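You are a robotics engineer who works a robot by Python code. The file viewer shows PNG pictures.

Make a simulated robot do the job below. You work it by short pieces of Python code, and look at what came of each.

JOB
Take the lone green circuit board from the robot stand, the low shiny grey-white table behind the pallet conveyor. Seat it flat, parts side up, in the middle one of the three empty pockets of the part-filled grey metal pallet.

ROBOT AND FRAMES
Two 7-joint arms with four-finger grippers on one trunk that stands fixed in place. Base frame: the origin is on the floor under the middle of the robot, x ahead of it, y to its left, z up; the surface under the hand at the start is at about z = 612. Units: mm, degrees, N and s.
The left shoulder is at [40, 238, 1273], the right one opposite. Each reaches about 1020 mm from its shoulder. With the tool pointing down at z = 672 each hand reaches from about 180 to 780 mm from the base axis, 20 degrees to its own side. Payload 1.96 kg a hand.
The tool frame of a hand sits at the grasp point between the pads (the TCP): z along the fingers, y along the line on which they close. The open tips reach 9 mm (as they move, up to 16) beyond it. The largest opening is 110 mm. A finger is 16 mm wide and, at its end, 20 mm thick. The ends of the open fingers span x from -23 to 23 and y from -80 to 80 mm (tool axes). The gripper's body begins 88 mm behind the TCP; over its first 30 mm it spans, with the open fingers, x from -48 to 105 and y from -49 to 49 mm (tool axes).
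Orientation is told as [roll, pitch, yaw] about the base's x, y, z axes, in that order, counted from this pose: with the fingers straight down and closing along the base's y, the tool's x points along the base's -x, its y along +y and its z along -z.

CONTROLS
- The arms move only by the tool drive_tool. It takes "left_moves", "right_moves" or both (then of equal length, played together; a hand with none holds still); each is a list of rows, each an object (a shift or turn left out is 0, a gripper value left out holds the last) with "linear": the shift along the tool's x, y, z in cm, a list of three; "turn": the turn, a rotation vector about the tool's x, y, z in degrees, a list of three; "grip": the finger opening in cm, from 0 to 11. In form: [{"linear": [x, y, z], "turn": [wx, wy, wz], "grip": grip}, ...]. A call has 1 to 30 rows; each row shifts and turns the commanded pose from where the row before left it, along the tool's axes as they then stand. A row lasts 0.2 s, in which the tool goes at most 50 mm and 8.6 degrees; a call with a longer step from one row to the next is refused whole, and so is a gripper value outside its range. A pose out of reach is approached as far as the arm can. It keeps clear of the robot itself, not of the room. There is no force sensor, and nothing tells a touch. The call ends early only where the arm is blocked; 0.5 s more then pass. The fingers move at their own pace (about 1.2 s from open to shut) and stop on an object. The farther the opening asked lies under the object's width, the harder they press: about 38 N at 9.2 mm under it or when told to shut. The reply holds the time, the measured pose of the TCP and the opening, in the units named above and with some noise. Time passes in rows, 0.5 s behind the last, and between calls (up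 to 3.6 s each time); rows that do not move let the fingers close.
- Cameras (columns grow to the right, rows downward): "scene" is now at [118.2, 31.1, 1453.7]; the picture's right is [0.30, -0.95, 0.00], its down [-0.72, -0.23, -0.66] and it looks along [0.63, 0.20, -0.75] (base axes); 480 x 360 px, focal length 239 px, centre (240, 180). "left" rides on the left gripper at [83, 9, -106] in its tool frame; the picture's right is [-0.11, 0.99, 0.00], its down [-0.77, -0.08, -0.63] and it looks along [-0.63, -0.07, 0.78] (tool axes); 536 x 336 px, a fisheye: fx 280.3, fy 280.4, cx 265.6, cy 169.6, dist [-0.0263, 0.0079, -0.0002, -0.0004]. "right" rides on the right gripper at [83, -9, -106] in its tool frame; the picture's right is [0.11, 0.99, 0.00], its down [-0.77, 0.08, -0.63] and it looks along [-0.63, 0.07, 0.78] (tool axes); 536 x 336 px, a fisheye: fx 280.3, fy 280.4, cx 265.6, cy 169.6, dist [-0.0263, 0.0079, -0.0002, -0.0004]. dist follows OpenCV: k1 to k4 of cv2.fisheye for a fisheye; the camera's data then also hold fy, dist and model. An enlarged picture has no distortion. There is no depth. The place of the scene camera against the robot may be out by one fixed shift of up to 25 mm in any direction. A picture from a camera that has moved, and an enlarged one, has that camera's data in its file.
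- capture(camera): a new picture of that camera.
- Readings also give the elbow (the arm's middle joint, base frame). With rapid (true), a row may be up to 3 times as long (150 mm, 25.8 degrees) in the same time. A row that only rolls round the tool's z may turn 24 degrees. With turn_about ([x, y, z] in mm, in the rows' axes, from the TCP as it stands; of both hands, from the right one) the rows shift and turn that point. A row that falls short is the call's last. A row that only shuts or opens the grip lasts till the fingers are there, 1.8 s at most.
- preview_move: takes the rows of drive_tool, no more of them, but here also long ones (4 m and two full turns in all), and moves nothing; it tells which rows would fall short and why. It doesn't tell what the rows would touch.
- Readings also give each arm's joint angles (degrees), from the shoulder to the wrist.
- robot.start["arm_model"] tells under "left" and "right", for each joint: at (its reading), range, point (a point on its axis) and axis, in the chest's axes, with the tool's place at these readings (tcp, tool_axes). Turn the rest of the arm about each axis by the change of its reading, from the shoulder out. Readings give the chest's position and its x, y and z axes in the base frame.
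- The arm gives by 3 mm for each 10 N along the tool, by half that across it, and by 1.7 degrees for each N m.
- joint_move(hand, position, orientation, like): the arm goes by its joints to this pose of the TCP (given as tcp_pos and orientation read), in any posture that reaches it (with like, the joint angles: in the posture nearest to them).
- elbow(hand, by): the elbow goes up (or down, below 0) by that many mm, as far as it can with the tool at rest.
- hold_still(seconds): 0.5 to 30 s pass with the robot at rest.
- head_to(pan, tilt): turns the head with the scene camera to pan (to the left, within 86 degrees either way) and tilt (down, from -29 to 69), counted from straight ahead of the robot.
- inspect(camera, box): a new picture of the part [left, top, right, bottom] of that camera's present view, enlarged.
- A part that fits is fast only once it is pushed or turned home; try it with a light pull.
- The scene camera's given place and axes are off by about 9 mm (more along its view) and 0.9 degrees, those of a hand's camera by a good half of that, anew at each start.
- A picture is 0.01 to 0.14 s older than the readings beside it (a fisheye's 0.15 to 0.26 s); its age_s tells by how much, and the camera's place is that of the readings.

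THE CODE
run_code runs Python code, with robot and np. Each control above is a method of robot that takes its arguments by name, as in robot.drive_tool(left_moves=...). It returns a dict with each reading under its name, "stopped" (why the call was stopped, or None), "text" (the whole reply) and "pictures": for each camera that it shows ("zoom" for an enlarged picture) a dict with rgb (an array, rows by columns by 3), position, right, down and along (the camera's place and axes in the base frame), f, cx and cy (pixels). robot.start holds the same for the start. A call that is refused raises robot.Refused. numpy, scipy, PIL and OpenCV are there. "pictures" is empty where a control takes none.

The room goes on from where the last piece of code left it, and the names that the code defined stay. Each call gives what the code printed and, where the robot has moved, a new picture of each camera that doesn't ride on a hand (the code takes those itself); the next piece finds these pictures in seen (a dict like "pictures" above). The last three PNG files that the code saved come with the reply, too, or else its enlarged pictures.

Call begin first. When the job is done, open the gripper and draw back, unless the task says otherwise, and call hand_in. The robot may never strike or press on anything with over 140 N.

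Request:
begin()

```text
The code runs in /workdir/runs/start0.
clock: 0.0
left_tcp_pos: [373.9, 549.9, 1125.9]
left_orientation: [0.0, 0.1, 0.0]
left_opening: 110.0
left_joint angles: [89.9, -5.1, 76.5, 119.0, 38.2, 127.3, 20.2]
left_elbow: [482.0, 232.4, 1285.6]
right_tcp_pos: [446.7, -0.3, 1123.0]
right_orientation: [0.0, 0.0, 18.7]
right_opening: 110.0
right_joint angles: [106.6, 17.9, -96.8, 116.4, -106.3, 98.1, -132.0]
right_elbow: [455.0, -340.9, 1392.0]
chest position: [0.2, 0.8, 1273.1]
chest axes: [[1.0, 0.0, 0.0], [0.0, 1.0, 0.0], [0.0, 0.0, 1.0]]
head pan, tilt: [17.5, 48.8]
at 0 s; pictures: scene
```

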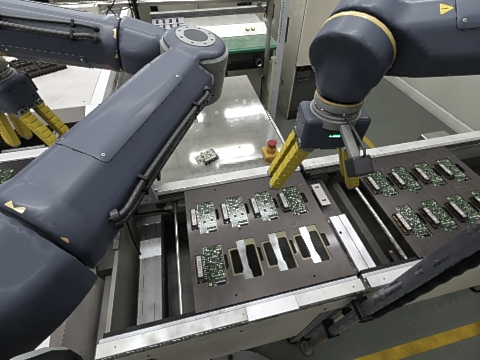

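```python
from PIL import Image
import cv2, json
print(robot.start.keys())
print(robot.start['arm_model'])
def save(p,name,scale=1):
    im=Image.fromarray(p['rgb'])
    if scale!=1: im=im.resize((int(im.width*scale),int(im.height*scale)),Image.LANCZOS)
    im.save(name)
r=robot.capture(camera='left'); pl=r['pictures']['left']; save(pl,'left.png',2)
r=robot.capture(camera='right'); pr=r['pictures']['right']; save(pr,'right.png',2)
r=robot.inspect(camera='scene',box=[160,120,360,320]); z=r['pictures']['zoom']; save(z,'z.png')
print({k:v for k,v in z.items() if k!='rgb'}, z['rgb'].shape)
print({k:v for k,v in pr.items() if k!='rgb'})
print(r['text'])
```

```text
dict_keys(['stopped', 'text', 'clock', 'left_tcp_pos', 'left_orientation', 'left_opening', 'left_joint angles', 'left_elbow', 'right_tcp_pos', 'right_orientation', 'right_opening', 'right_joint angles', 'right_elbow', 'chest position', 'chest axes', 'head pan, tilt', 'pictures', 'arm_model'])
{'left': {'at': [89.87, -5.12, 76.52, 119.0, 38.19, 127.34, 20.15], 'range': [[-66.0, 170.0], [-23.0, 147.0], [-147.0, 147.0], [2.0, 144.0], [-164.0, 164.0], [-164.0, 164.0], [-172.0, 172.0]], 'point': [[40.0, 161.1, 0.0], [40.0, 238.3, 0.0], [172.2, 226.5, -0.3], [483.6, 230.9, 6.7], [469.2, 341.7, 32.9], [374.2, 549.6, 80.7], [374.2, 549.7, 25.7]], 'axis': [[0.0, -1.0, 0.0], [0.0023, 0.0, 1.0], [-0.996, 0.0892, 0.0023], [-0.0186, -0.2321, 0.9725], [0.4066, -0.8904, -0.2048], [-0.2983, -0.813, 0.5001], [0.0, -0.0001, 1.0]], 'slides': [False, False, False, False, False, False, False], 'tcp': [374.2, 549.7, -147.2], 'tool_axes': [[-1.0, 0.0, 0.0], [0.0, 1.0, 0.0001], [0.0, 0.0001, -1.0]]}, 'right': {'at': [106.63, 17.87, -96.76, 116.43, -106.33, 98.06, -131.98], 'range': [[-66.0, 170.0], [-23.0, 147.0], [-147.0, 147.0], [2.0,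 144.0], [-164.0, 164.0], [-164.0, 164.0], [-172.0, 172.0]], 'point': [[40.0, -161.1, 0.0], [40.0, -238.3, 0.0], [161.1, -279.1, 36.2], [454.3, -342.9, 119.7], [473.6, -230.0, 111.6], [446.9, -0.4, 77.9], [446.9, -0.4, 22.9]], 'axis': [[0.0, -1.0, 0.0], [0.2862, 0.0, -0.9582], [0.9119, -0.3069, 0.2724], [-0.2496, 0.112, 0.9618], [-0.1142, 0.983, -0.1441], [-0.7954, 0.3432, -0.4996], [-0.0004, 0.0008, -1.0]], 'slides': [False, False, False, False, False, False, False], 'tcp': [446.8, -0.2, -150.0], 'tool_axes': [[-0.9474, -0.3199, 0.0001], [-0.3199, 0.9474, 0.0009], [-0.0004, 0.0008, -1.0]]}}
{'position': array([ 118.2,   31.1, 1453.7]), 'right': array([ 0.301 , -0.9536,  0.    ]), 'down': array([-0.7173, -0.2264, -0.659 ]), 'along': array([ 0.6284,  0.1984, -0.7522]), 'f': 430.8, 'cx': 204.0, 'cy': 108.0, 'age_s': 0.031} (360, 480, 3)
{'position': array([ 371.4,  -35.3, 1227.8]), 'right': array([-0.4181,  0.9084,  0.0015]), 'down': array([0.7059, 0.3239, 0.6298]), 'along': array([ 0.5716,  0.2645, -0.7768]), 'f': 280.3, 'cx': 265.6, 'cy': 169.6, 'fy': 280.4, 'dist': array([-0.0263,  0.0079, -0.0002, -0.0004]), 'model': 'fisheye', 'age_s': 0.189}
1.80 times; it has an f, cx and cy of its own
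at 0 s; pictures: left.png, right.png, z.png
```

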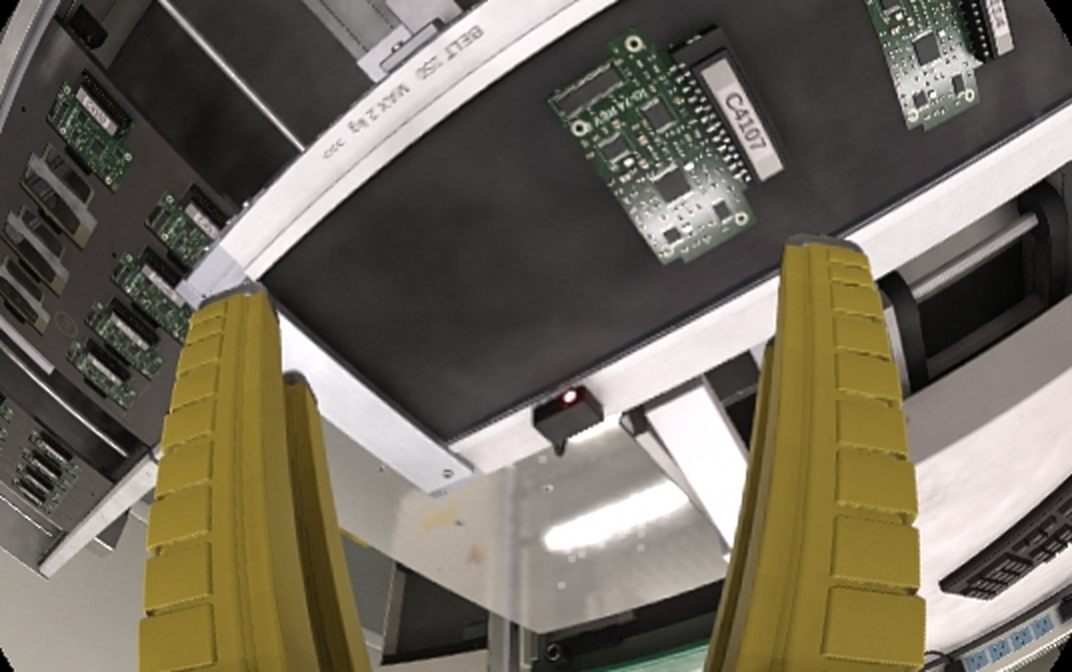

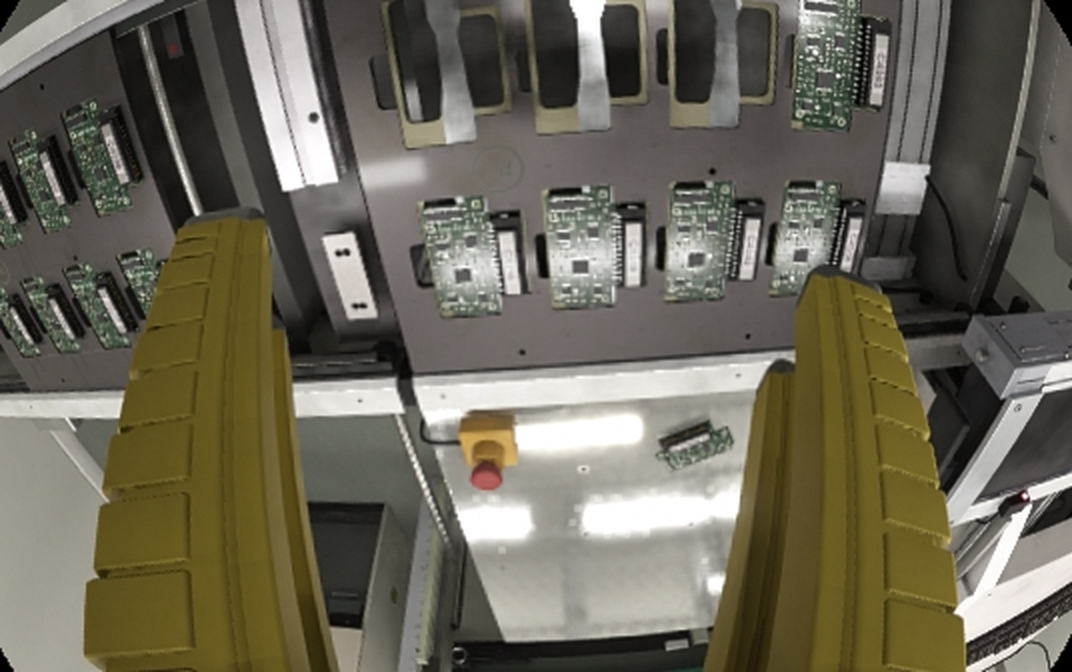

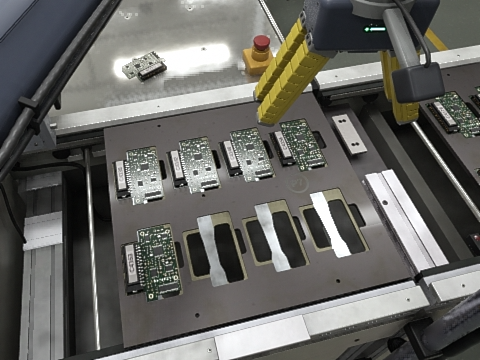

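```python
def info(p): return {k:(np.round(v,4).tolist() if isinstance(v,np.ndarray) else v) for k,v in p.items() if k!='rgb'}
def zoom(cam,box,name,scale=2):
    z=robot.inspect(camera=cam,box=box)['pictures']['zoom']; save(z,name,scale); print(name,z['rgb'].shape,info(z)); return z
z1=zoom('scene',[186,141,228,173],'a.png')
z2=zoom('scene',[185,210,345,300],'b.png')
z3=zoom('right',[318,200,378,245],'c.png')
```

```text
a.png (360, 480, 3) {'position': [118.2, 31.1, 1453.7], 'right': [0.301, -0.9536, 0.0], 'down': [-0.7173, -0.2264, -0.659], 'along': [0.6284, 0.1984, -0.7522], 'f': 2692.4, 'cx': 611.2, 'cy': 438.8, 'age_s': 0.031}
b.png (360, 480, 3) {'position': [118.2, 31.1, 1453.7], 'right': [0.301, -0.9536, 0.0], 'down': [-0.7173, -0.2264, -0.659], 'along': [0.6284, 0.1984, -0.7522], 'f': 718.0, 'cx': 165.0, 'cy': -45.0, 'age_s': 0.031}
c.png (536, 536, 3) {'position': [371.4, -35.3, 1227.8], 'right': [-0.4181, 0.9084, 0.0015], 'down': [0.7059, 0.3239, 0.6298], 'along': [0.5716, 0.2645, -0.7768], 'f': 1999.5, 'cx': -360.4, 'cy': -136.1, 'age_s': 0.189}
at 0 s; pictures: a.png, b.png, c.png
```

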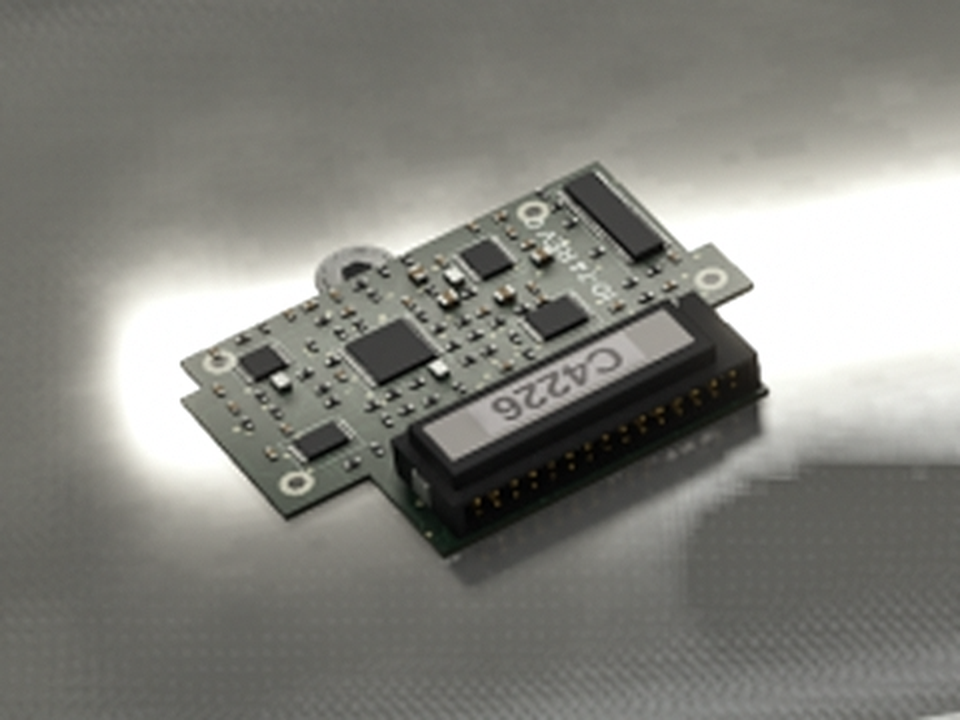

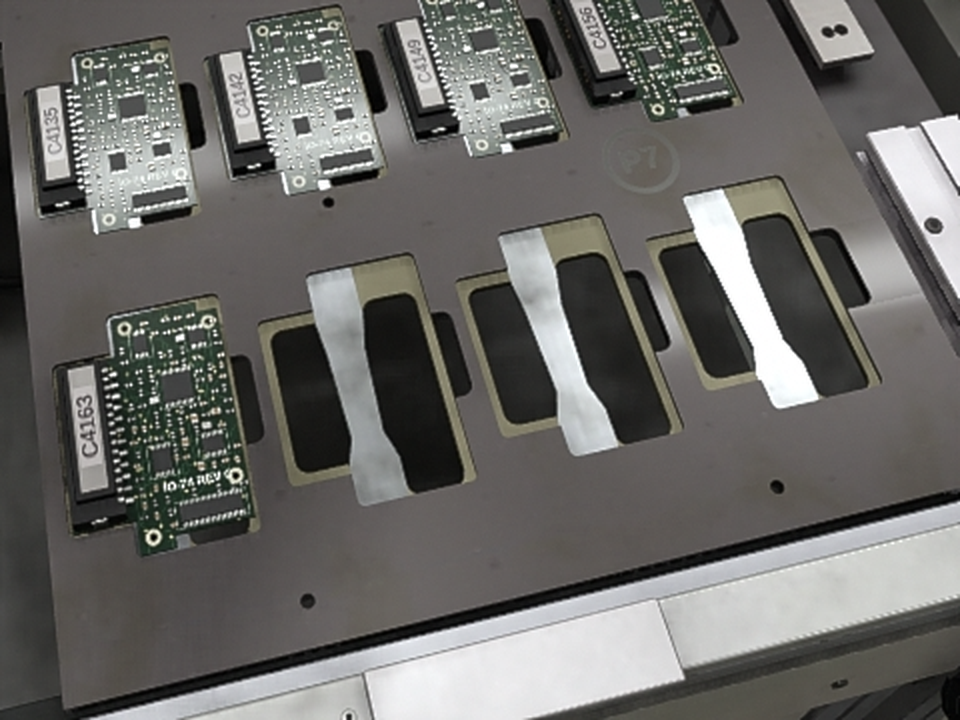

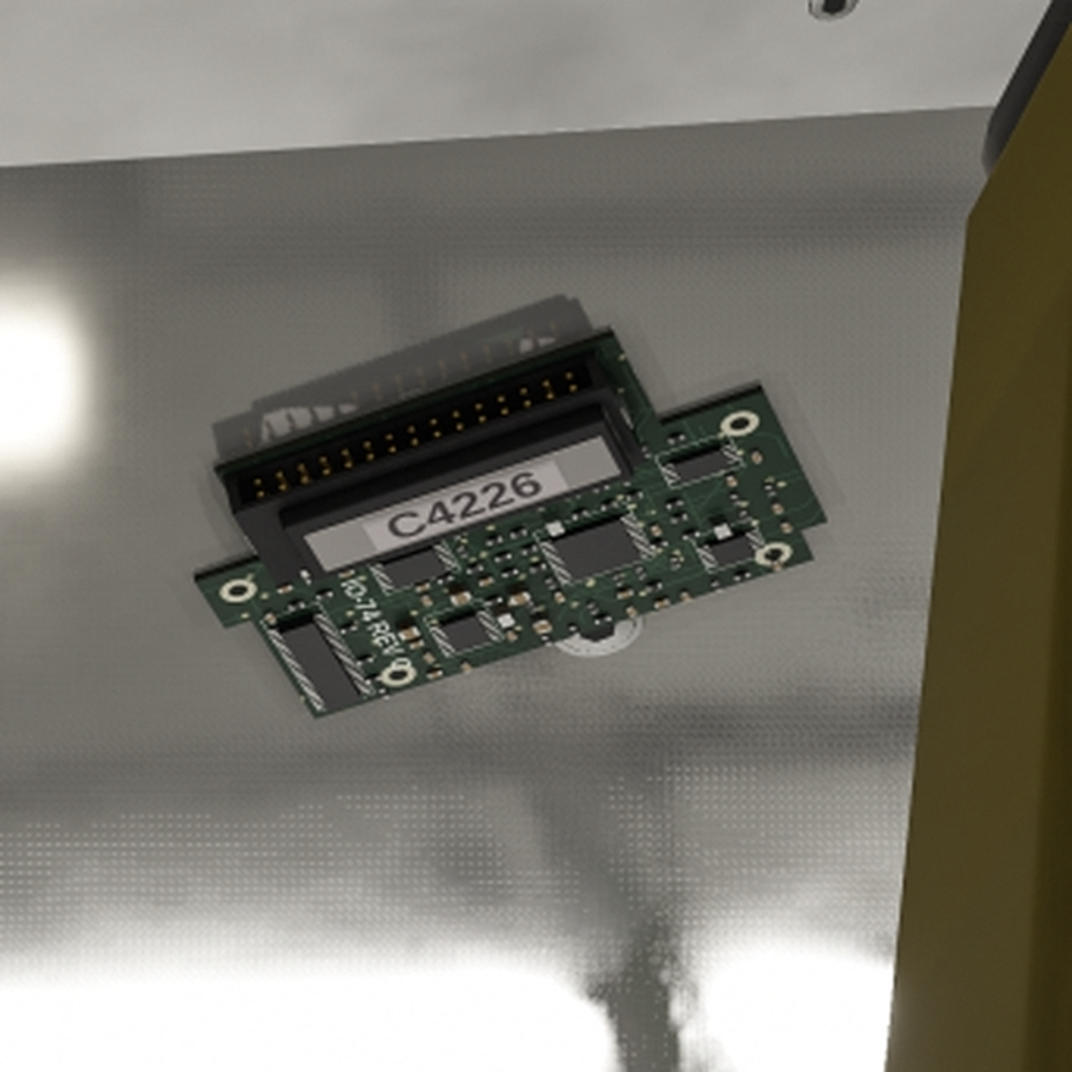

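```python
from scipy.spatial.transform import Rotation as Rot
def ray(p,u,v,scale=1):
    u=(u+0.5)/scale-0.5; v=(v+0.5)/scale-0.5
    x=(u-p['cx'])/p['f']; y=(v-p['cy'])/p.get('fy',p['f'])
    if p.get('model')=='fisheye':
        q=cv2.fisheye.undistortPoints(np.array([[[x,y]]],float),np.eye(3),np.array(p['dist'],float))[0,0]; x,y=q
    d=x*np.array(p['right'])+y*np.array(p['down'])+np.array(p['along'])
    return np.array(p['position'],float), d/np.linalg.norm(d)
def tri(rays):
    A=np.zeros((3,3));b=np.zeros(3)
    for o,d in rays:
        M=np.eye(3)-np.outer(d,d);A+=M;b+=M@o
    X=np.linalg.solve(A,b)
    return X,[float(np.linalg.norm(np.cross(X-o,d))) for o,d in rays]
def atz(r,z):
    o,d=r; return o+d*(z-o[2])/d[2]
def proj(p,X,scale=1):
    X=np.atleast_2d(X)-np.array(p['position'])
    c=np.stack([X@p['right'],X@p['down'],X@p['along']],1)
    x=c[:,0]/c[:,2];y=c[:,1]/c[:,2]
    if p.get('model')=='fisheye':
        r=np.hypot(c[:,0],c[:,1]);th=np.arctan2(r,c[:,2]);k=p['dist']
        td=th*(1+k[0]*th**2+k[1]*th**4+k[2]*th**6+k[3]*th**8)
        x=c[:,0]/r*td;y=c[:,1]/r*td
    u=x*p['f']+p['cx'];v=y*p.get('fy',p['f'])+p['cy']
    return np.stack([(u+.5)*scale-.5,(v+.5)*scale-.5],1)
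np.set_printoptions(precision=1,suppress=True)
for a,b in [((296,483),(739,424)),((217,360),(773,554)),((531,212),(397,674)),((711,278),(238,590))]:
    print(tri([ray(z1,*a,2),ray(z3,*b,2)]))
z4=zoom('right',[385,0,455,70],'c.png')
z5=zoom('right',[245,0,335,75],'b.png')
```

```text
(array([725.8, 395.5, 782.7]), [5.804367319540895, 5.804367319540854])
(array([750.7, 422.1, 782.5]), [5.661107189742772, 5.661107189742567])
(array([803.9, 382. , 783.5]), [5.4738553796901135, 5.473855379690259])
(array([795.1, 342.7, 785.1]), [5.1501964983394615, 5.150196498339346])
c.png (536, 536, 3) {'position': [371.4, -35.3, 1227.8], 'right': [-0.4181, 0.9084, 0.0015], 'down': [0.7059, 0.3239, 0.6298], 'along': [0.5716, 0.2645, -0.7768], 'f': 1065.2, 'cx': -511.6, 'cy': 949.8, 'age_s': 0.189}
b.png (536, 536, 3) {'position': [371.4, -35.3, 1227.8], 'right': [-0.4181, 0.9084, 0.0015], 'down': [0.7059, 0.3239, 0.6298], 'along': [0.5716, 0.2645, -0.7768], 'f': 1414.1, 'cx': 120.2, 'cy': 1025.2, 'age_s': 0.189}
at 0 s; pictures: c.png, b.png
```

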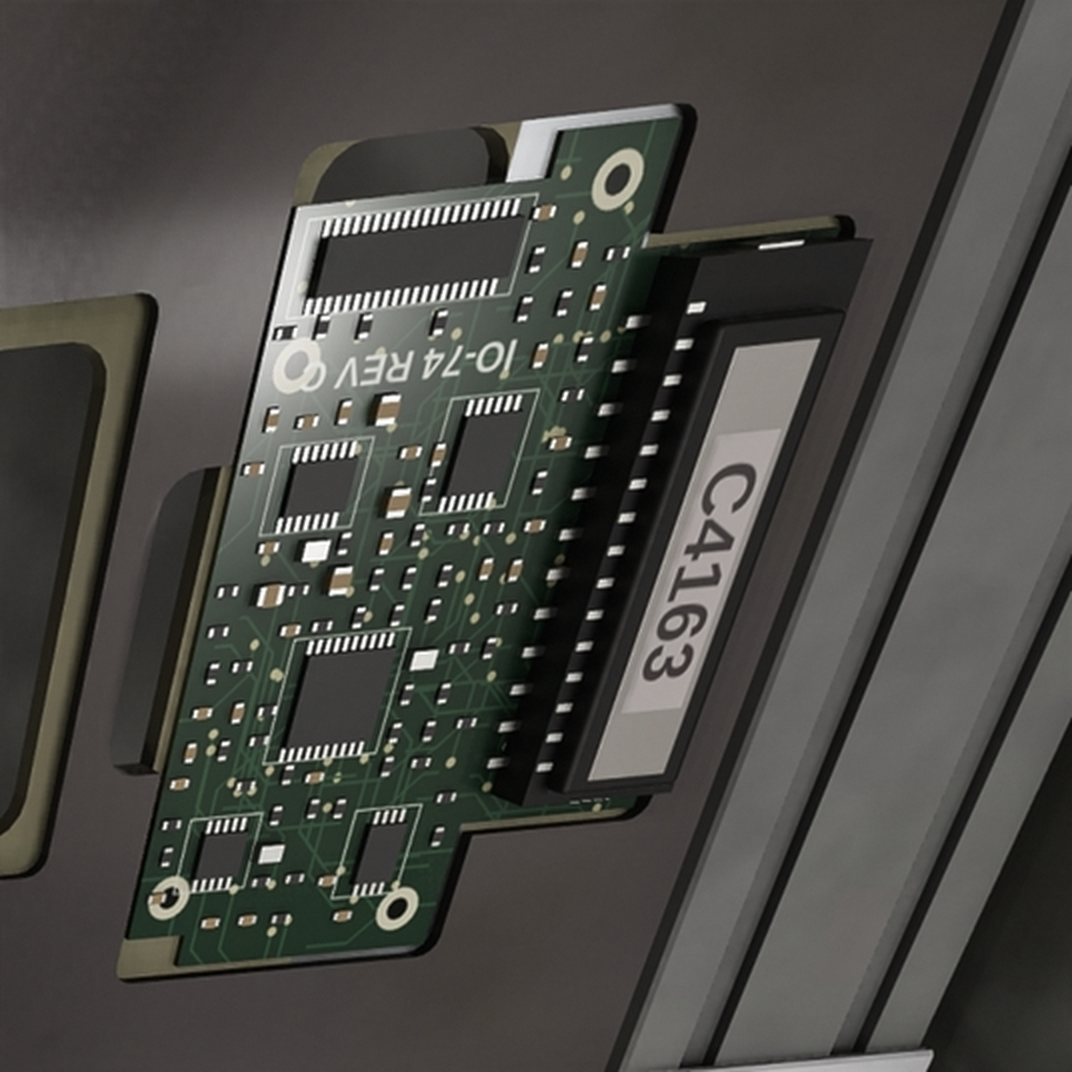

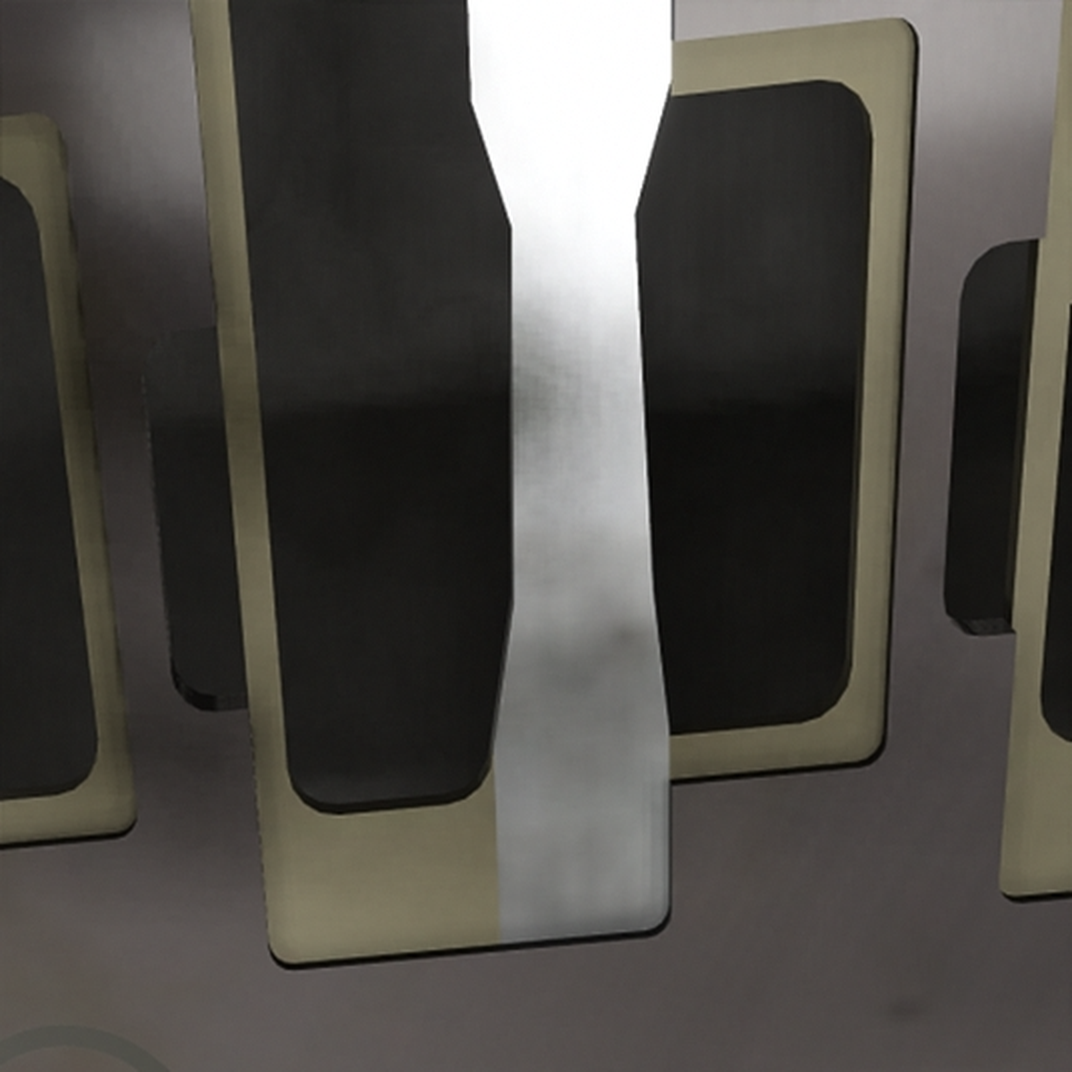

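```python
for a,b in [((124,329),(397,908)),((208,322),(168,897)),((236,476),(296,366)),((153,537),(617,179))]:
    print(tri([ray(z2,*a,2),ray(z4,*b,2)]))
r=robot.head_to(pan=25,tilt=45); print(r['text'])
```

```text
(array([356.2, 203. , 866.1]), [5.196589768980963, 5.196589768980993])
(array([370.3, 169.4, 865.4]), [5.022501960350364, 5.022501960350385])
(array([311.3, 135.5, 864.3]), [4.95704981230646, 4.9570498123064795])
(array([278.7, 158.4, 864.8]), [4.815501396101071, 4.815501396100998])
clock: 1.1
left_tcp_pos: [373.9, 549.9, 1125.9]
left_orientation: [0.0, 0.1, 0.0]
left_opening: 110.0
left_joint angles: [89.9, -5.1, 76.5, 119.0, 38.2, 127.3, 20.2]
left_elbow: [482.0, 232.4, 1285.6]
right_tcp_pos: [446.7, -0.4, 1123.0]
right_orientation: [0.0, 0.0, 18.7]
right_opening: 110.0
right_joint angles: [106.6, 17.9, -96.8, 116.4, -106.3, 98.1, -132.0]
right_elbow: [455.0, -340.9, 1392.0]
chest position: [0.2, 0.8, 1273.1]
chest axes: [[1.0, 0.0, 0.0], [0.0, 1.0, 0.0], [0.0, 0.0, 1.0]]
head pan, tilt: [24.9, 45.0]
at 1 s; pictures: scene
```

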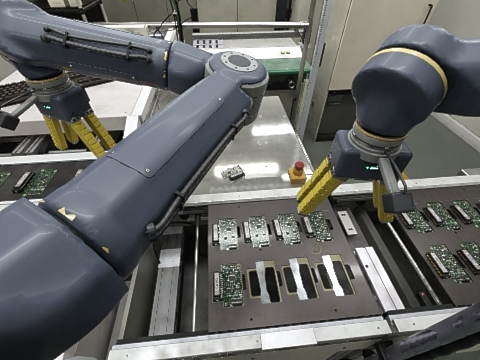

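```python
R0=np.diag([-1.,1,-1])
def RofO(o): return Rot.from_euler('xyz',o,degrees=True).as_matrix()@R0
def OofR(R): return Rot.from_matrix(R@R0.T).as_euler('xyz',degrees=True)
last=r
def pose(h,rd=None):
    rd=rd or last
    return np.array(rd[h+'_tcp_pos'],float),RofO(rd[h+'_orientation'])
def rows_between(p0,Ra,p1,Rb,step=40,astep=7,grip=None,nmin=1):
    rv=Rot.from_matrix(Ra.T@Rb).as_rotvec()
    n=int(max(nmin,np.ceil(np.linalg.norm(p1-p0)/step),np.ceil(np.degrees(np.linalg.norm(rv))/astep)))
    rows=[];R=Ra.copy()
    for i in range(n):
        row={'linear':(R.T@(p1-p0)/n/10).tolist(),'turn':np.degrees(rv/n).tolist()}
        if grip is not None: row['grip']=grip
        rows.append(row);R=R@Rot.from_rotvec(rv/n).as_matrix()
    return rows
def prev(h,wps):
    p,R=pose(h);rows=[]
    for q,o in wps:
        q=np.array(q,float);Rb=RofO(o);rows+=rows_between(p,R,q,Rb,step=300,astep=45);p,R=q,Rb
    r=robot.preview_move(**{h+'_moves':rows});print(len(rows),r['text']);return r
prev('left',[((700,350,950),(0,0,-37)),((748,355,900),(0,0,-37)),((748,355,800),(0,0,-37)),((748,355,960),(0,0,-37)),((390,80,980),(0,0,-150)),((390,80,880),(0,0,-150))])
prev('left',[((600,400,1000),(0,0,70)),((700,350,950),(0,0,143)),((748,355,900),(0,0,143)),((748,355,800),(0,0,143)),((748,355,960),(0,0,143)),((390,80,980),(0,0,30)),((390,80,880),(0,0,30))])
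```

```text
9 left hand would fall short: row 7, 8, 9 (row 7: joint 2, 3 at its end (1 is at the shoulder); short by 132.0 mm and 33.0 degrees; no clear posture reaches the last pose from here; it does with the tool turned by [7.0, -13.0, 0.0] degrees about the base axes)
11 left hand would fall short: row 3, 4, 5, 6, 7, 8, 9, 10, 11 (row 3: the arm would meet the other arm; short by 49.0 mm and 29.0 degrees; no clear posture reaches the last pose from here; it does with the tool turned by [-13.0, -7.0, 0.0] degrees about the base axes)
at 1 s; pictures: scene
```

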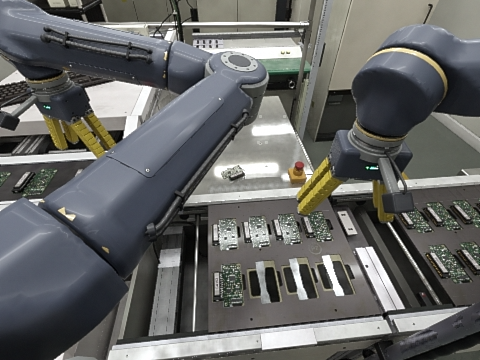

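```python
from scipy.optimize import least_squares
AM=robot.start['arm_model'];CH=np.array([0.2,0.8,1273.1])
def fk(h,q,pts=False):
    m=AM[h];R=np.eye(3);t=np.zeros(3);P=[]
    for i in range(7):
        a=np.array(m['axis'][i]);a/=np.linalg.norm(a);p=np.array(m['point'][i])
        P.append(R@p+t+CH)
        Ri=Rot.from_rotvec(a*np.radians(q[i]-m['at'][i])).as_matrix()
        t=t+R@(p-Ri@p);R=R@Ri
    X=R@np.array(m['tcp'])+t+CH;Rt=R@np.array(m['tool_axes']).T
    return (X,Rt,P) if pts else (X,Rt)
def ik(h,X,R,q0):
    rg=np.array(AM[h]['range'])
    def f(q):
        x,r=fk(h,q);return np.r_[x-X,200*Rot.from_matrix(r@R.T).as_rotvec()]
    s=least_squares(f,np.clip(q0,rg[:,0]+1,rg[:,1]-1),bounds=(rg[:,0],rg[:,1]),max_nfev=60)
    return s.x,np.linalg.norm(s.fun)
rng=np.random.default_rng(0)
def sols(h,X,o,n=25):
    rg=np.array(AM[h]['range']);out=[]
    for i in range(n):
        q,e=ik(h,np.array(X,float),RofO(o),rng.uniform(rg[:,0],rg[:,1]))
        if e<0.5: out.append((min(np.min(q-rg[:,0]),np.min(rg[:,1]-q)),q,fk(h,q,True)[2][3]))
    out.sort(key=lambda a:-a[0])
    print(h,X,o,len(out))
    for m,q,e in out[:8]: print('  ',round(m,1),q,e)
    return out
for X,o in [((748,355,800),(0,0,-37)),((748,355,800),(0,0,143)),((390,70,880),(0,0,-150)),((390,70,880),(0,0,30))]:
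    sols('left',X,o)
sols('right',(748,355,800),(0,0,143));
for p,zz in [((558,345),865),((500,236),865),((600,213),865),((683,432),865),((573,456),865)]: print(atz(ray(z2,*p,2),zz))
```

```text
left (748, 355, 800) (0, 0, -37) 9
   40.1 [ 67.9  26.9 -80.7  42.1 103.6 -89.2   4.5] [ 421.4  410.6 1124.3]
   36.0 [  52.7   13.   -11.3   42.1   55.  -115.    -1.1] [ 403.9  332.1 1036.5]
   31.4 [  52.3    8.4    2.5   42.1   42.1 -116.5   -6. ] [ 406.6  305.4 1031.8]
   28.3 [ 52.7   5.3  11.9  42.2 134.8 116.4  92.2] [ 409.7  287.1 1032.2]
   15.4 [  83.1   -5.   131.6   42.1 -100.9  -67.6  -49.6] [ 477.3  225.6 1198.1]
   4.9 [ 85.5  -2.5 142.1  42.2  31.8  63.2  97.8] [ 479.7  240.4 1212.1]
   0.3 [  86.4   -1.2  146.7   42.1 -120.   -61.5  -46.7] [ 480.3  247.9 1217.3]
   0.0 [ 86.4  -1.1 147.   42.2  26.6  61.4 100.2] [ 480.3  248.3 1217.7]
left (748, 355, 800) (0, 0, 143) 12
   40.2 [  72.9   27.1  -96.3   42.2 -113.5   82.   -44.6] [ 430.   411.3 1149.5]
   31.4 [  78.8   25.5 -115.6   42.2  -93.8   73.3  -42.6] [ 441.7  403.1 1179.3]
   22.5 [ 55.   -0.5  30.9  42.2 117.7 113.2 -93.9] [ 419.   251.9 1042.4]
   18.5 [  62.8   25.5  -64.    42.2 -145.5   96.8  -53.2] [ 413.5  402.9 1097.9]
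   18.2 [  58.5   -4.8   47.6   42.1   -6.8 -107.7  151.8] [ 429.4  226.6 1060.4]
   14.1 [ 65.7  -8.9  73.7  42.2  85.9  96.2 -98.1] [ 447.1  202.3 1099.9]
   4.2 [  85.6   20.4 -142.8   42.1  -63.4   62.5  -45.2] [ 458.5  375.  1214.6]
   1.1 [  86.2   19.7 -145.9   42.2  153.5  -61.4  167.2] [ 460.4  370.5 1217.8]
left (390, 70, 880) (0, 0, -150) 7
   17.5 [  91.1   20.6 -121.5  126.5 -130.4   76.4  118.4] [ 464.5  368.6 1264. ]
   17.5 [  93.7   19.  -124.8  126.5   91.5  -72.1  -18.8] [ 467.7  357.4 1282.2]
   17.5 [  55.6   26.8  -79.3  126.5  108.1 -129.1  -10. ] [ 381.7  409.5 1046.7]
   17.5 [  61.8   27.5  -86.6  126.5  104.5 -119.2  -12.8] [ 400.5  414.2 1082.3]
   7.6 [  61.9   27.5  -86.7  126.5 -156.4  119.2   86.3] [ 400.8  414.  1082.6]
   2.2 [  57.7   27.1  -81.7  126.5 -161.8  125.8   80.3] [ 388.1  411.5 1058.4]
   1.4 [ 41.   22.  -61.8 126.5 160.6 162.6  40.6] [328.2 378.2 965.6]
left (390, 70, 880) (0, 0, 30) 9
   17.5 [  84.7   23.7 -113.7  126.5 -135.1   86.3  -68.2] [ 454.4  389.4 1221.4]
   10.7 [  92.7   19.7 -123.5  126.5   91.9  -73.8  161.3] [ 466.5  362.  1274.9]
   10.7 [  91.5   20.4 -122.   126.5   92.4  -75.9  161.3] [ 465.   367.1 1266.4]
   10.5 [ 102.8   11.5 -136.5  126.5 -122.8   55.7  -48.1] [ 472.8  305.1 1346.5]
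   9.8 [  83.    24.4 -111.7  126.5   95.7  -88.7  162.2] [ 451.4  393.6 1210.6]
   4.9 [  62.4   27.5  -87.2  126.5  104.2 -118.5  167.1] [ 402.1  414.1 1085.3]
   0.7 [  40.8   22.   -61.5  126.5  159.7  163.3 -140.3] [327.4 377.6 964.6]
   0.5 [  52.9   26.3  -76.1  126.5  110.  -133.7  171.5] [ 372.8  406.1 1031.6]
right (748, 355, 800) (0, 0, 143) 0
[402.2  18.  865. ]
[445.6  53.6 865. ]
[470.9  12.4 865. ]
[380.5 -38.9 865. ]
[357.    2.5 865. ]
at 1 s; pictures: none, as the robot has not moved
```

```python
r=robot.head_to(pan=-40,tilt=30); save(r['pictures']['scene'],'a.png',2)
r=robot.head_to(pan=55,tilt=25); save(r['pictures']['scene'],'b.png',2)
r=robot.head_to(pan=15,tilt=20); save(r['pictures']['scene'],'c.png',2); last=r
```

```text
Traceback (most recent call last):
  File "code7", line 2, in <module>
    r=robot.head_to(pan=-40,tilt=30); save(r['pictures']['scene'],'a.png',2)
                                           ~~~~~~~~~~~~~^^^^^^^^^
KeyError: 'scene'
at 3 s; pictures: scene
```

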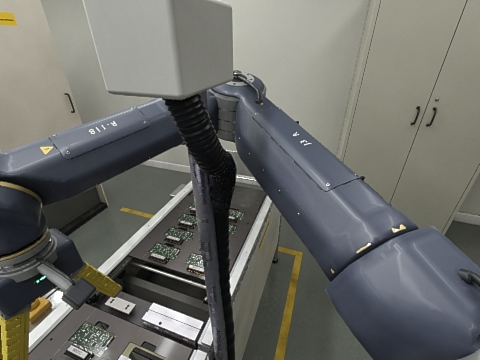

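```python
def look(pan,tilt,name,scale=2):
    global last
    last=robot.head_to(pan=pan,tilt=tilt); p=robot.capture(camera='scene')['pictures']['scene']; save(p,name,scale); print(name,info(p)); return p
s1=look(-30,55,'a.png')
s2=look(-25,5,'b.png')
s3=look(55,30,'c.png')
```

```text
a.png {'position': [101.2, -47.0, 1443.0], 'right': [-0.5011, -0.8654, 0.0], 'down': [-0.7085, 0.4103, -0.5741], 'along': [0.4968, -0.2877, -0.8188], 'f': 239.3, 'cx': 240.0, 'cy': 180.0, 'age_s': 0.03}
b.png {'position': [137.4, -54.6, 1546.8], 'right': [-0.4217, -0.9067, 0.0], 'down': [-0.081, 0.0377, -0.996], 'along': [0.9031, -0.4201, -0.0893], 'f': 239.3, 'cx': 240.0, 'cy': 180.0, 'age_s': 0.04}
c.png {'position': [90.5, 101.1, 1491.3], 'right': [0.8199, -0.5725, 0.0], 'down': [-0.2854, -0.4087, -0.8669], 'along': [0.4963, 0.7108, -0.4985], 'f': 239.3, 'cx': 240.0, 'cy': 180.0, 'age_s': 0.034}
at 8 s; pictures: scene, a.png, b.png, c.png
```

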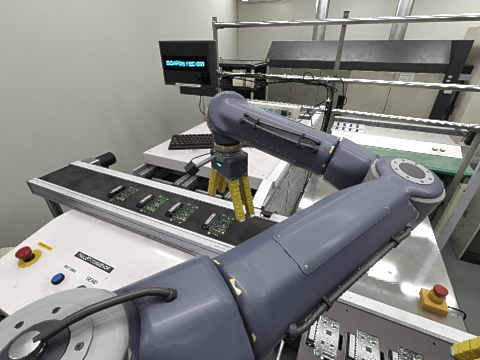

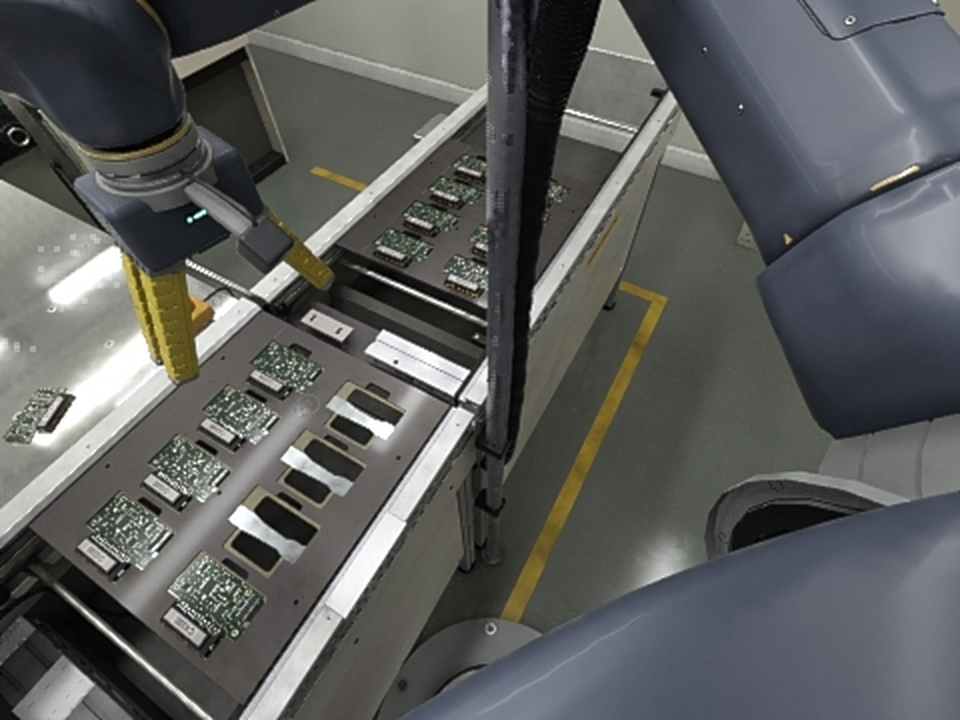

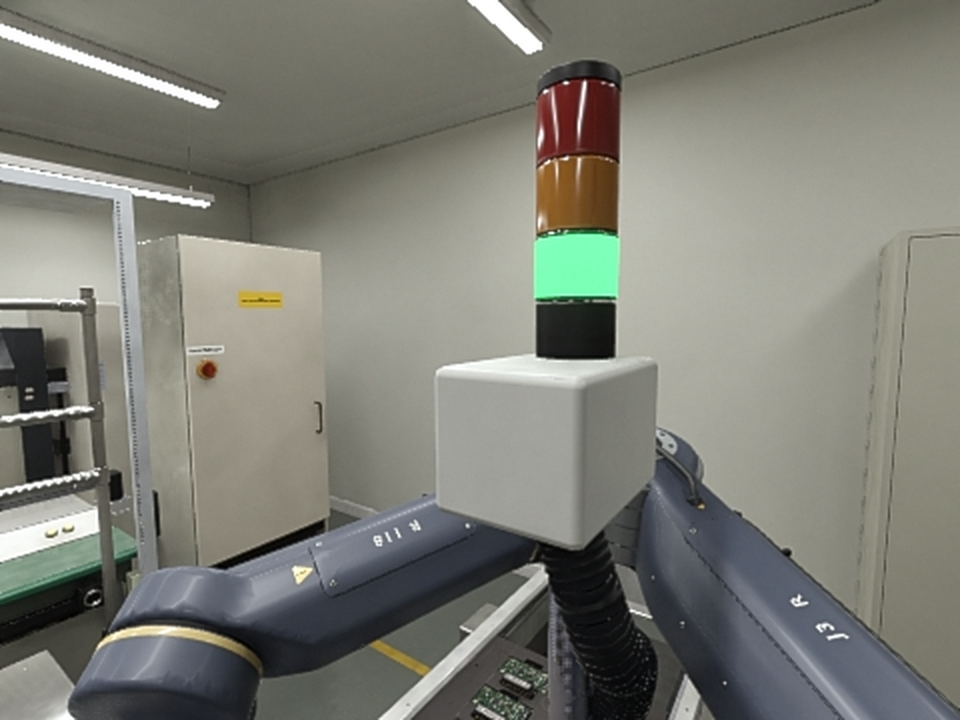

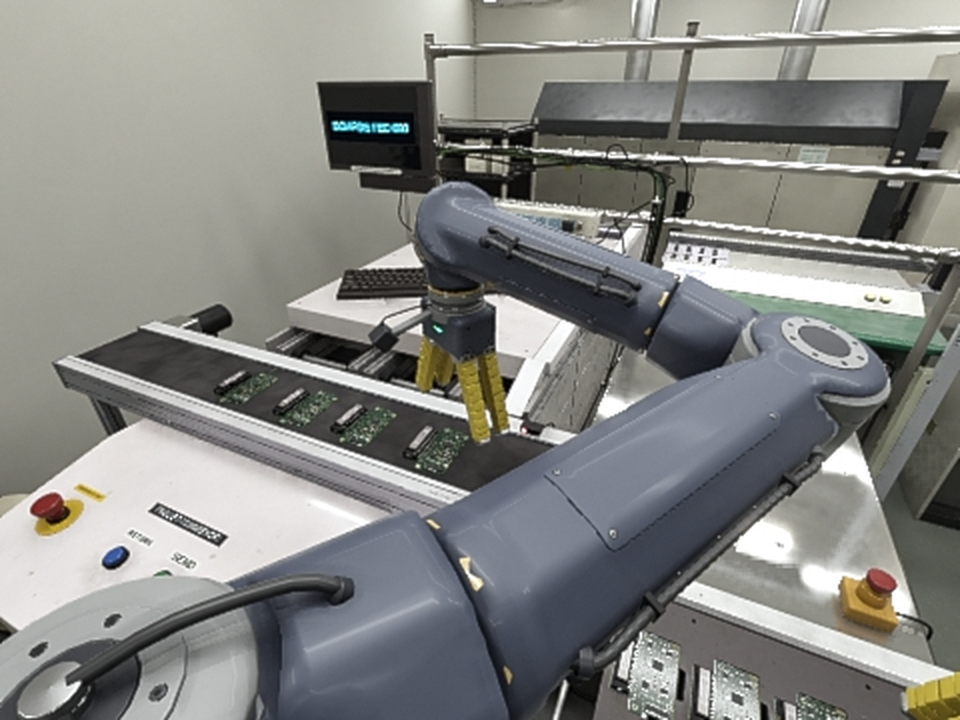

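```python
print('LED',tri([ray(pl,570,396,2),ray(s3,524,430,2)]))
print('label',tri([ray(pl,742,120,2),ray(s3,420,442,2)]))
for p in [(435,494),(480,478),(255,280),(185,290),(1060,110),(560,0)]: print(p,atz(ray(pl,*p,2),1000))
s0=look(-40,30,'a.png')
s4=look(20,25,'b.png')
print('post',atz(ray(s1,495,400,2),865),atz(ray(s1,490,555,2),0),atz(ray(s1,490,555,2),300))
```

```text
LED (array([ 494.9,  555.9, 1021.2]), [4.518702025927486, 4.518702025927494])
label (array([359.2, 645.3, 998.2]), [5.900158779131469, 5.900158779131582])
(435, 494) [ 612.8  454.1 1000. ]
(480, 478) [ 595.7  490.2 1000. ]
(255, 280) [ 421.6  395.7 1000. ]
(185, 290) [ 420.7  344.9 1000. ]
(1060, 110) [ 341.5  858.4 1000. ]
(560, 0) [ 309.   567.8 1000. ]
a.png {'position': [114.3, -79.2, 1491.3], 'right': [-0.6433, -0.7656, 0.0], 'down': [-0.3816, 0.3207, -0.8669], 'along': [0.6637, -0.5577, -0.4985], 'f': 239.3, 'cx': 240.0, 'cy': 180.0, 'age_s': 0.04}
b.png {'position': [138.8, 43.2, 1502.1], 'right': [0.341, -0.9401, 0.0], 'down': [-0.3961, -0.1437, -0.9069], 'along': [0.8526, 0.3092, -0.4214], 'f': 239.3, 'cx': 240.0, 'cy': 180.0, 'age_s': 0.037}
post [ 383.6 -233.9  865. ] [ 374.  -236.5    0. ] [ 317.3 -197.1  300. ]
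at 11 s; pictures: scene, a.png, b.png
```

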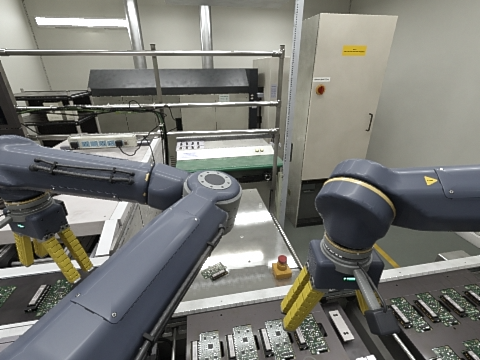

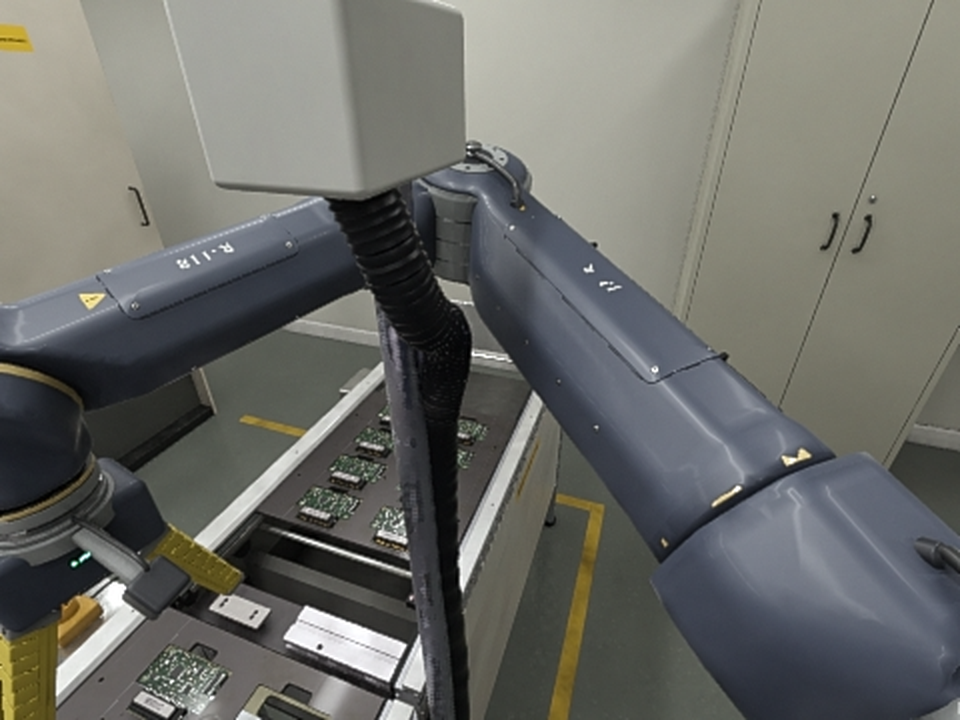

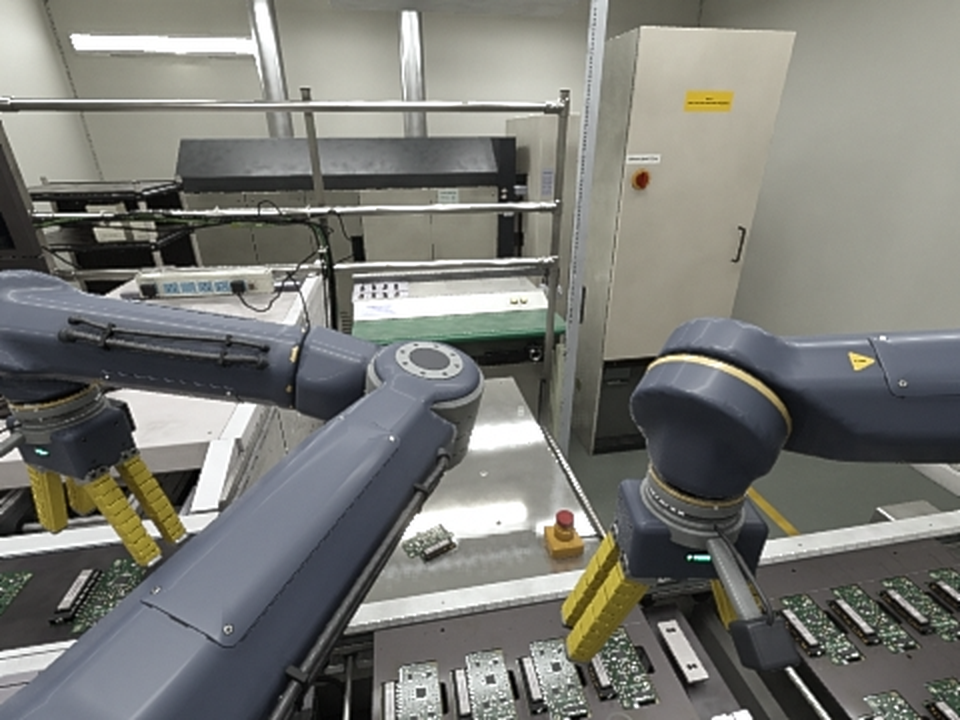

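```python
print('box near bottom',tri([ray(s2,583,548,2),ray(s0,363,195,2)]))
print('box left bottom',tri([ray(s2,438,505,2),ray(s0,216,185,2)]))
print('box right bottom',tri([ray(s2,654,480,2),ray(s0,467,150,2)]))
print('hose knee',tri([ray(s2,625,665,2),ray(s0,440,335,2)]))
for nm,s,pts in [('s1',s1,[(508,50),(503,300),(492,500)]),('s0',s0,[(400,360),(415,520),(435,700)]),('s2',s2,[(565,660),(568,710)])]:
    for p in pts:
        o,d=ray(s,*p,2);print(nm,p,o[:2],np.degrees(np.arctan2(d[1],d[0])).round(1), o+d*(370-o[0])/d[0])
print(np.array(fk('right',last['right_joint angles'],True)[2]))
```

```text
box near bottom (array([ 283.8, -165.8, 1456.5]), [1.183507557361607, 1.1835075573613922])
box left bottom (array([ 354.7, -132. , 1454.1]), [0.5197130830179375, 0.5197130830178341])
box right bottom (array([ 320.8, -242.2, 1462.2]), [1.447121337192014, 1.4471213371919005])
hose knee (array([ 316.9, -219.8, 1367.5]), [0.7211573620255639, 0.7211573620255806])
s1 (508, 50) [101.2 -47. ] -33.1 [ 370.  -221.9 1313.7]
s1 (503, 300) [101.2 -47. ] -34.0 [ 370.  -228.6 1086.6]
s1 (492, 500) [101.2 -47. ] -34.2 [ 370.  -229.5  490.4]
s0 (400, 360) [114.3 -79.2] -29.1 [ 370.  -221.3 1326.6]
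s0 (415, 520) [114.3 -79.2] -29.0 [ 370.  -220.9 1168.9]
s0 (435, 700) [114.3 -79.2] -29.5 [ 370.  -224.1  864.4]
s2 (565, 660) [137.4 -54.6] -35.6 [ 370.  -221.  1333.7]
s2 (568, 710) [137.4 -54.6] -36.1 [ 370.  -224.  1299.1]
[[  40.2 -160.3 1273.1]
 [  40.2 -237.5 1273.1]
 [ 161.3 -278.4 1309.2]
 [ 454.5 -342.3 1392.5]
 [ 473.9 -229.5 1384.4]
 [ 447.5    0.2 1350.6]
 [ 447.4    0.1 1295.6]]
at 11 s; pictures: none, as the robot has not moved
```

```python
def ik_near(h,X,R,q0):
    q=np.array(q0,float)
    for it in range(30):
        x,r=fk(h,q);e=np.r_[X-x,200*Rot.from_matrix(R@r.T).as_rotvec()]
        if np.linalg.norm(e)<0.05:break
        J=np.zeros((6,7))
        for i in range(7):
            dq=q.copy();dq[i]+=0.01;x2,r2=fk(h,dq);J[:,i]=np.r_[x2-x,200*Rot.from_matrix(r2@r.T).as_rotvec()]/0.01
        q+=np.clip(J.T@np.linalg.solve(J@J.T+0.01*np.eye(6),e),-5,5)
    return q
obs=[np.array([360,-217,z]) for z in range(900,1460,10)]+[np.array([325,-225,z]) for z in range(900,1460,10)]
boxp=[np.array([x,y,z]) for x,y in [(284,-166),(355,-132),(321,-242),(392,-208),(356,-225),(374,-170)] for z in (1455,1490,1530)]
def segd(P,a,b):
    P=np.array(P);t=np.clip((P-a)@(b-a)/((b-a)@(b-a)),0,1);return np.linalg.norm(P-a-t[:,None]*(b-a),axis=1).min()
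def clr(h,q):
    X,R,P=fk(h,q,True);segs=[(P[1],P[2]),(P[2],P[3]),(P[3],P[4]),(P[4],P[5]),(P[5],X)]
    return round(min(segd(obs,a,b) for a,b in segs)),round(min(segd(boxp,a,b) for a,b in segs))
q=np.array(last['right_joint angles']);print(clr('right',q))
for X in [(480,-12),(520,-30),(560,-55),(600,-90),(630,-130),(650,-170),(660,-210),(660,-250)]:
    q=ik_near('right',np.array([*X,1123.]),RofO((0,0,18.7)),q);print(X,q,fk('right',q,True)[2][3],clr('right',q))
def go(h,X,o,step=30,astep=6,grip=None,nmin=1,quiet=False):
    global last
    p,R=pose(h);rows=rows_between(p,R,np.array(X,float),RofO(o),step,astep,grip,nmin)
    last=robot.drive_tool(**{h+'_moves':rows})
    if not quiet: print(h,last[h+'_tcp_pos'],last[h+'_orientation'],last[h+'_opening'],'q',last[h+'_joint angles'],'elbow',last[h+'_elbow'],'stopped',last['stopped'],'clr',clr(h,last[h+'_joint angles']))
    return last
```

```text
(87, 108)
(480, -12) [ 106.9   19.3  -98.5  112.2 -106.    98.  -138. ] [ 451.4 -353.3 1393.3] (94, 117)
(520, -30) [ 107.3   20.9 -100.6  106.7 -105.4   97.8 -145.3] [ 447.8 -364.8 1393.7] (102, 130)
(560, -55) [ 107.6   22.5 -102.8  101.  -104.8   97.8 -153. ] [ 443.8 -377.2 1393.6] (110, 137)
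(600, -90) [ 107.9   24.5 -105.    95.1 -104.1   97.8 -161.3] [ 438.5 -392.1 1392.9] (120, 145)
(630, -130) [ 108.2   26.9 -107.    90.5 -103.6   98.  -168.7] [ 431.7 -409.5 1391.7] (132, 155)
(650, -170) [ 108.5   29.4 -108.6   87.2 -103.4   98.3 -174.7] [ 423.7 -427.5 1390.3] (143, 165)
(660, -210) [ 108.9   32.4 -110.    85.6 -103.4   98.5 -179.6] [ 413.2 -448.1 1389.1] (157, 177)
(660, -250) [ 109.6   35.9 -111.2   85.7 -103.6   98.7 -183.3] [ 398.7 -472.3 1388.4] (173, 192)
at 11 s; pictures: none, as the robot has not moved
```

```python
for X,yaw in [((485,-12),12),((530,-35),4),((580,-70),-6),((625,-120),-18),((650,-175),-30),((655,-230),-42)]:
    go('right',(*X,1123),(0,0,yaw),step=20)
    if last['stopped'] or clr('right',last['right_joint angles'])[0]<86: break
last=robot.head_to(pan=0,tilt=35)
```

```text
right [486.5, -11.7, 1123.1] [0.3, 0.2, 12.2] 110.0 q [106.5, 19.2, -98.2, 110.9, -106.1, 98.5, -132.9] elbow [453.0, -352.9, 1389.8] stopped None clr (93, 121)
right [530.2, -36.4, 1122.9] [-0.3, -0.1, 3.8] 110.0 q [106.7, 21.3, -100.2, 105.2, -106.5, 99.2, -132.8] elbow [448.0, -369.3, 1387.0] stopped None clr (104, 135)
right [578.5, -69.0, 1121.5] [0.0, -0.1, -5.9] 110.0 q [106.3, 23.6, -101.9, 98.3, -106.5, 99.7, -132.5] elbow [443.4, -385.4, 1383.5] stopped None clr (115, 146)
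right [625.7, -121.2, 1122.7] [0.1, 0.5, -18.3] 110.0 q [106.2, 26.6, -103.6, 90.6, -106.3, 100.8, -131.4] elbow [436.0, -407.7, 1377.0] stopped None clr (129, 159)
right [649.6, -174.9, 1122.2] [0.3, -0.7, -29.7] 110.0 q [106.5, 30.6, -105.0, 88.0, -107.5, 101.2, -126.7] elbow [423.3, -434.3, 1377.9] stopped None clr (148, 175)
right [655.4, -227.7, 1125.8] [-0.3, 0.3, -41.9] 110.0 q [106.9, 34.9, -105.9, 86.4, -107.5, 102.8, -121.2] elbow [406.9, -467.5, 1374.1] stopped None clr (167, 192)
at 19 s; pictures: scene
```

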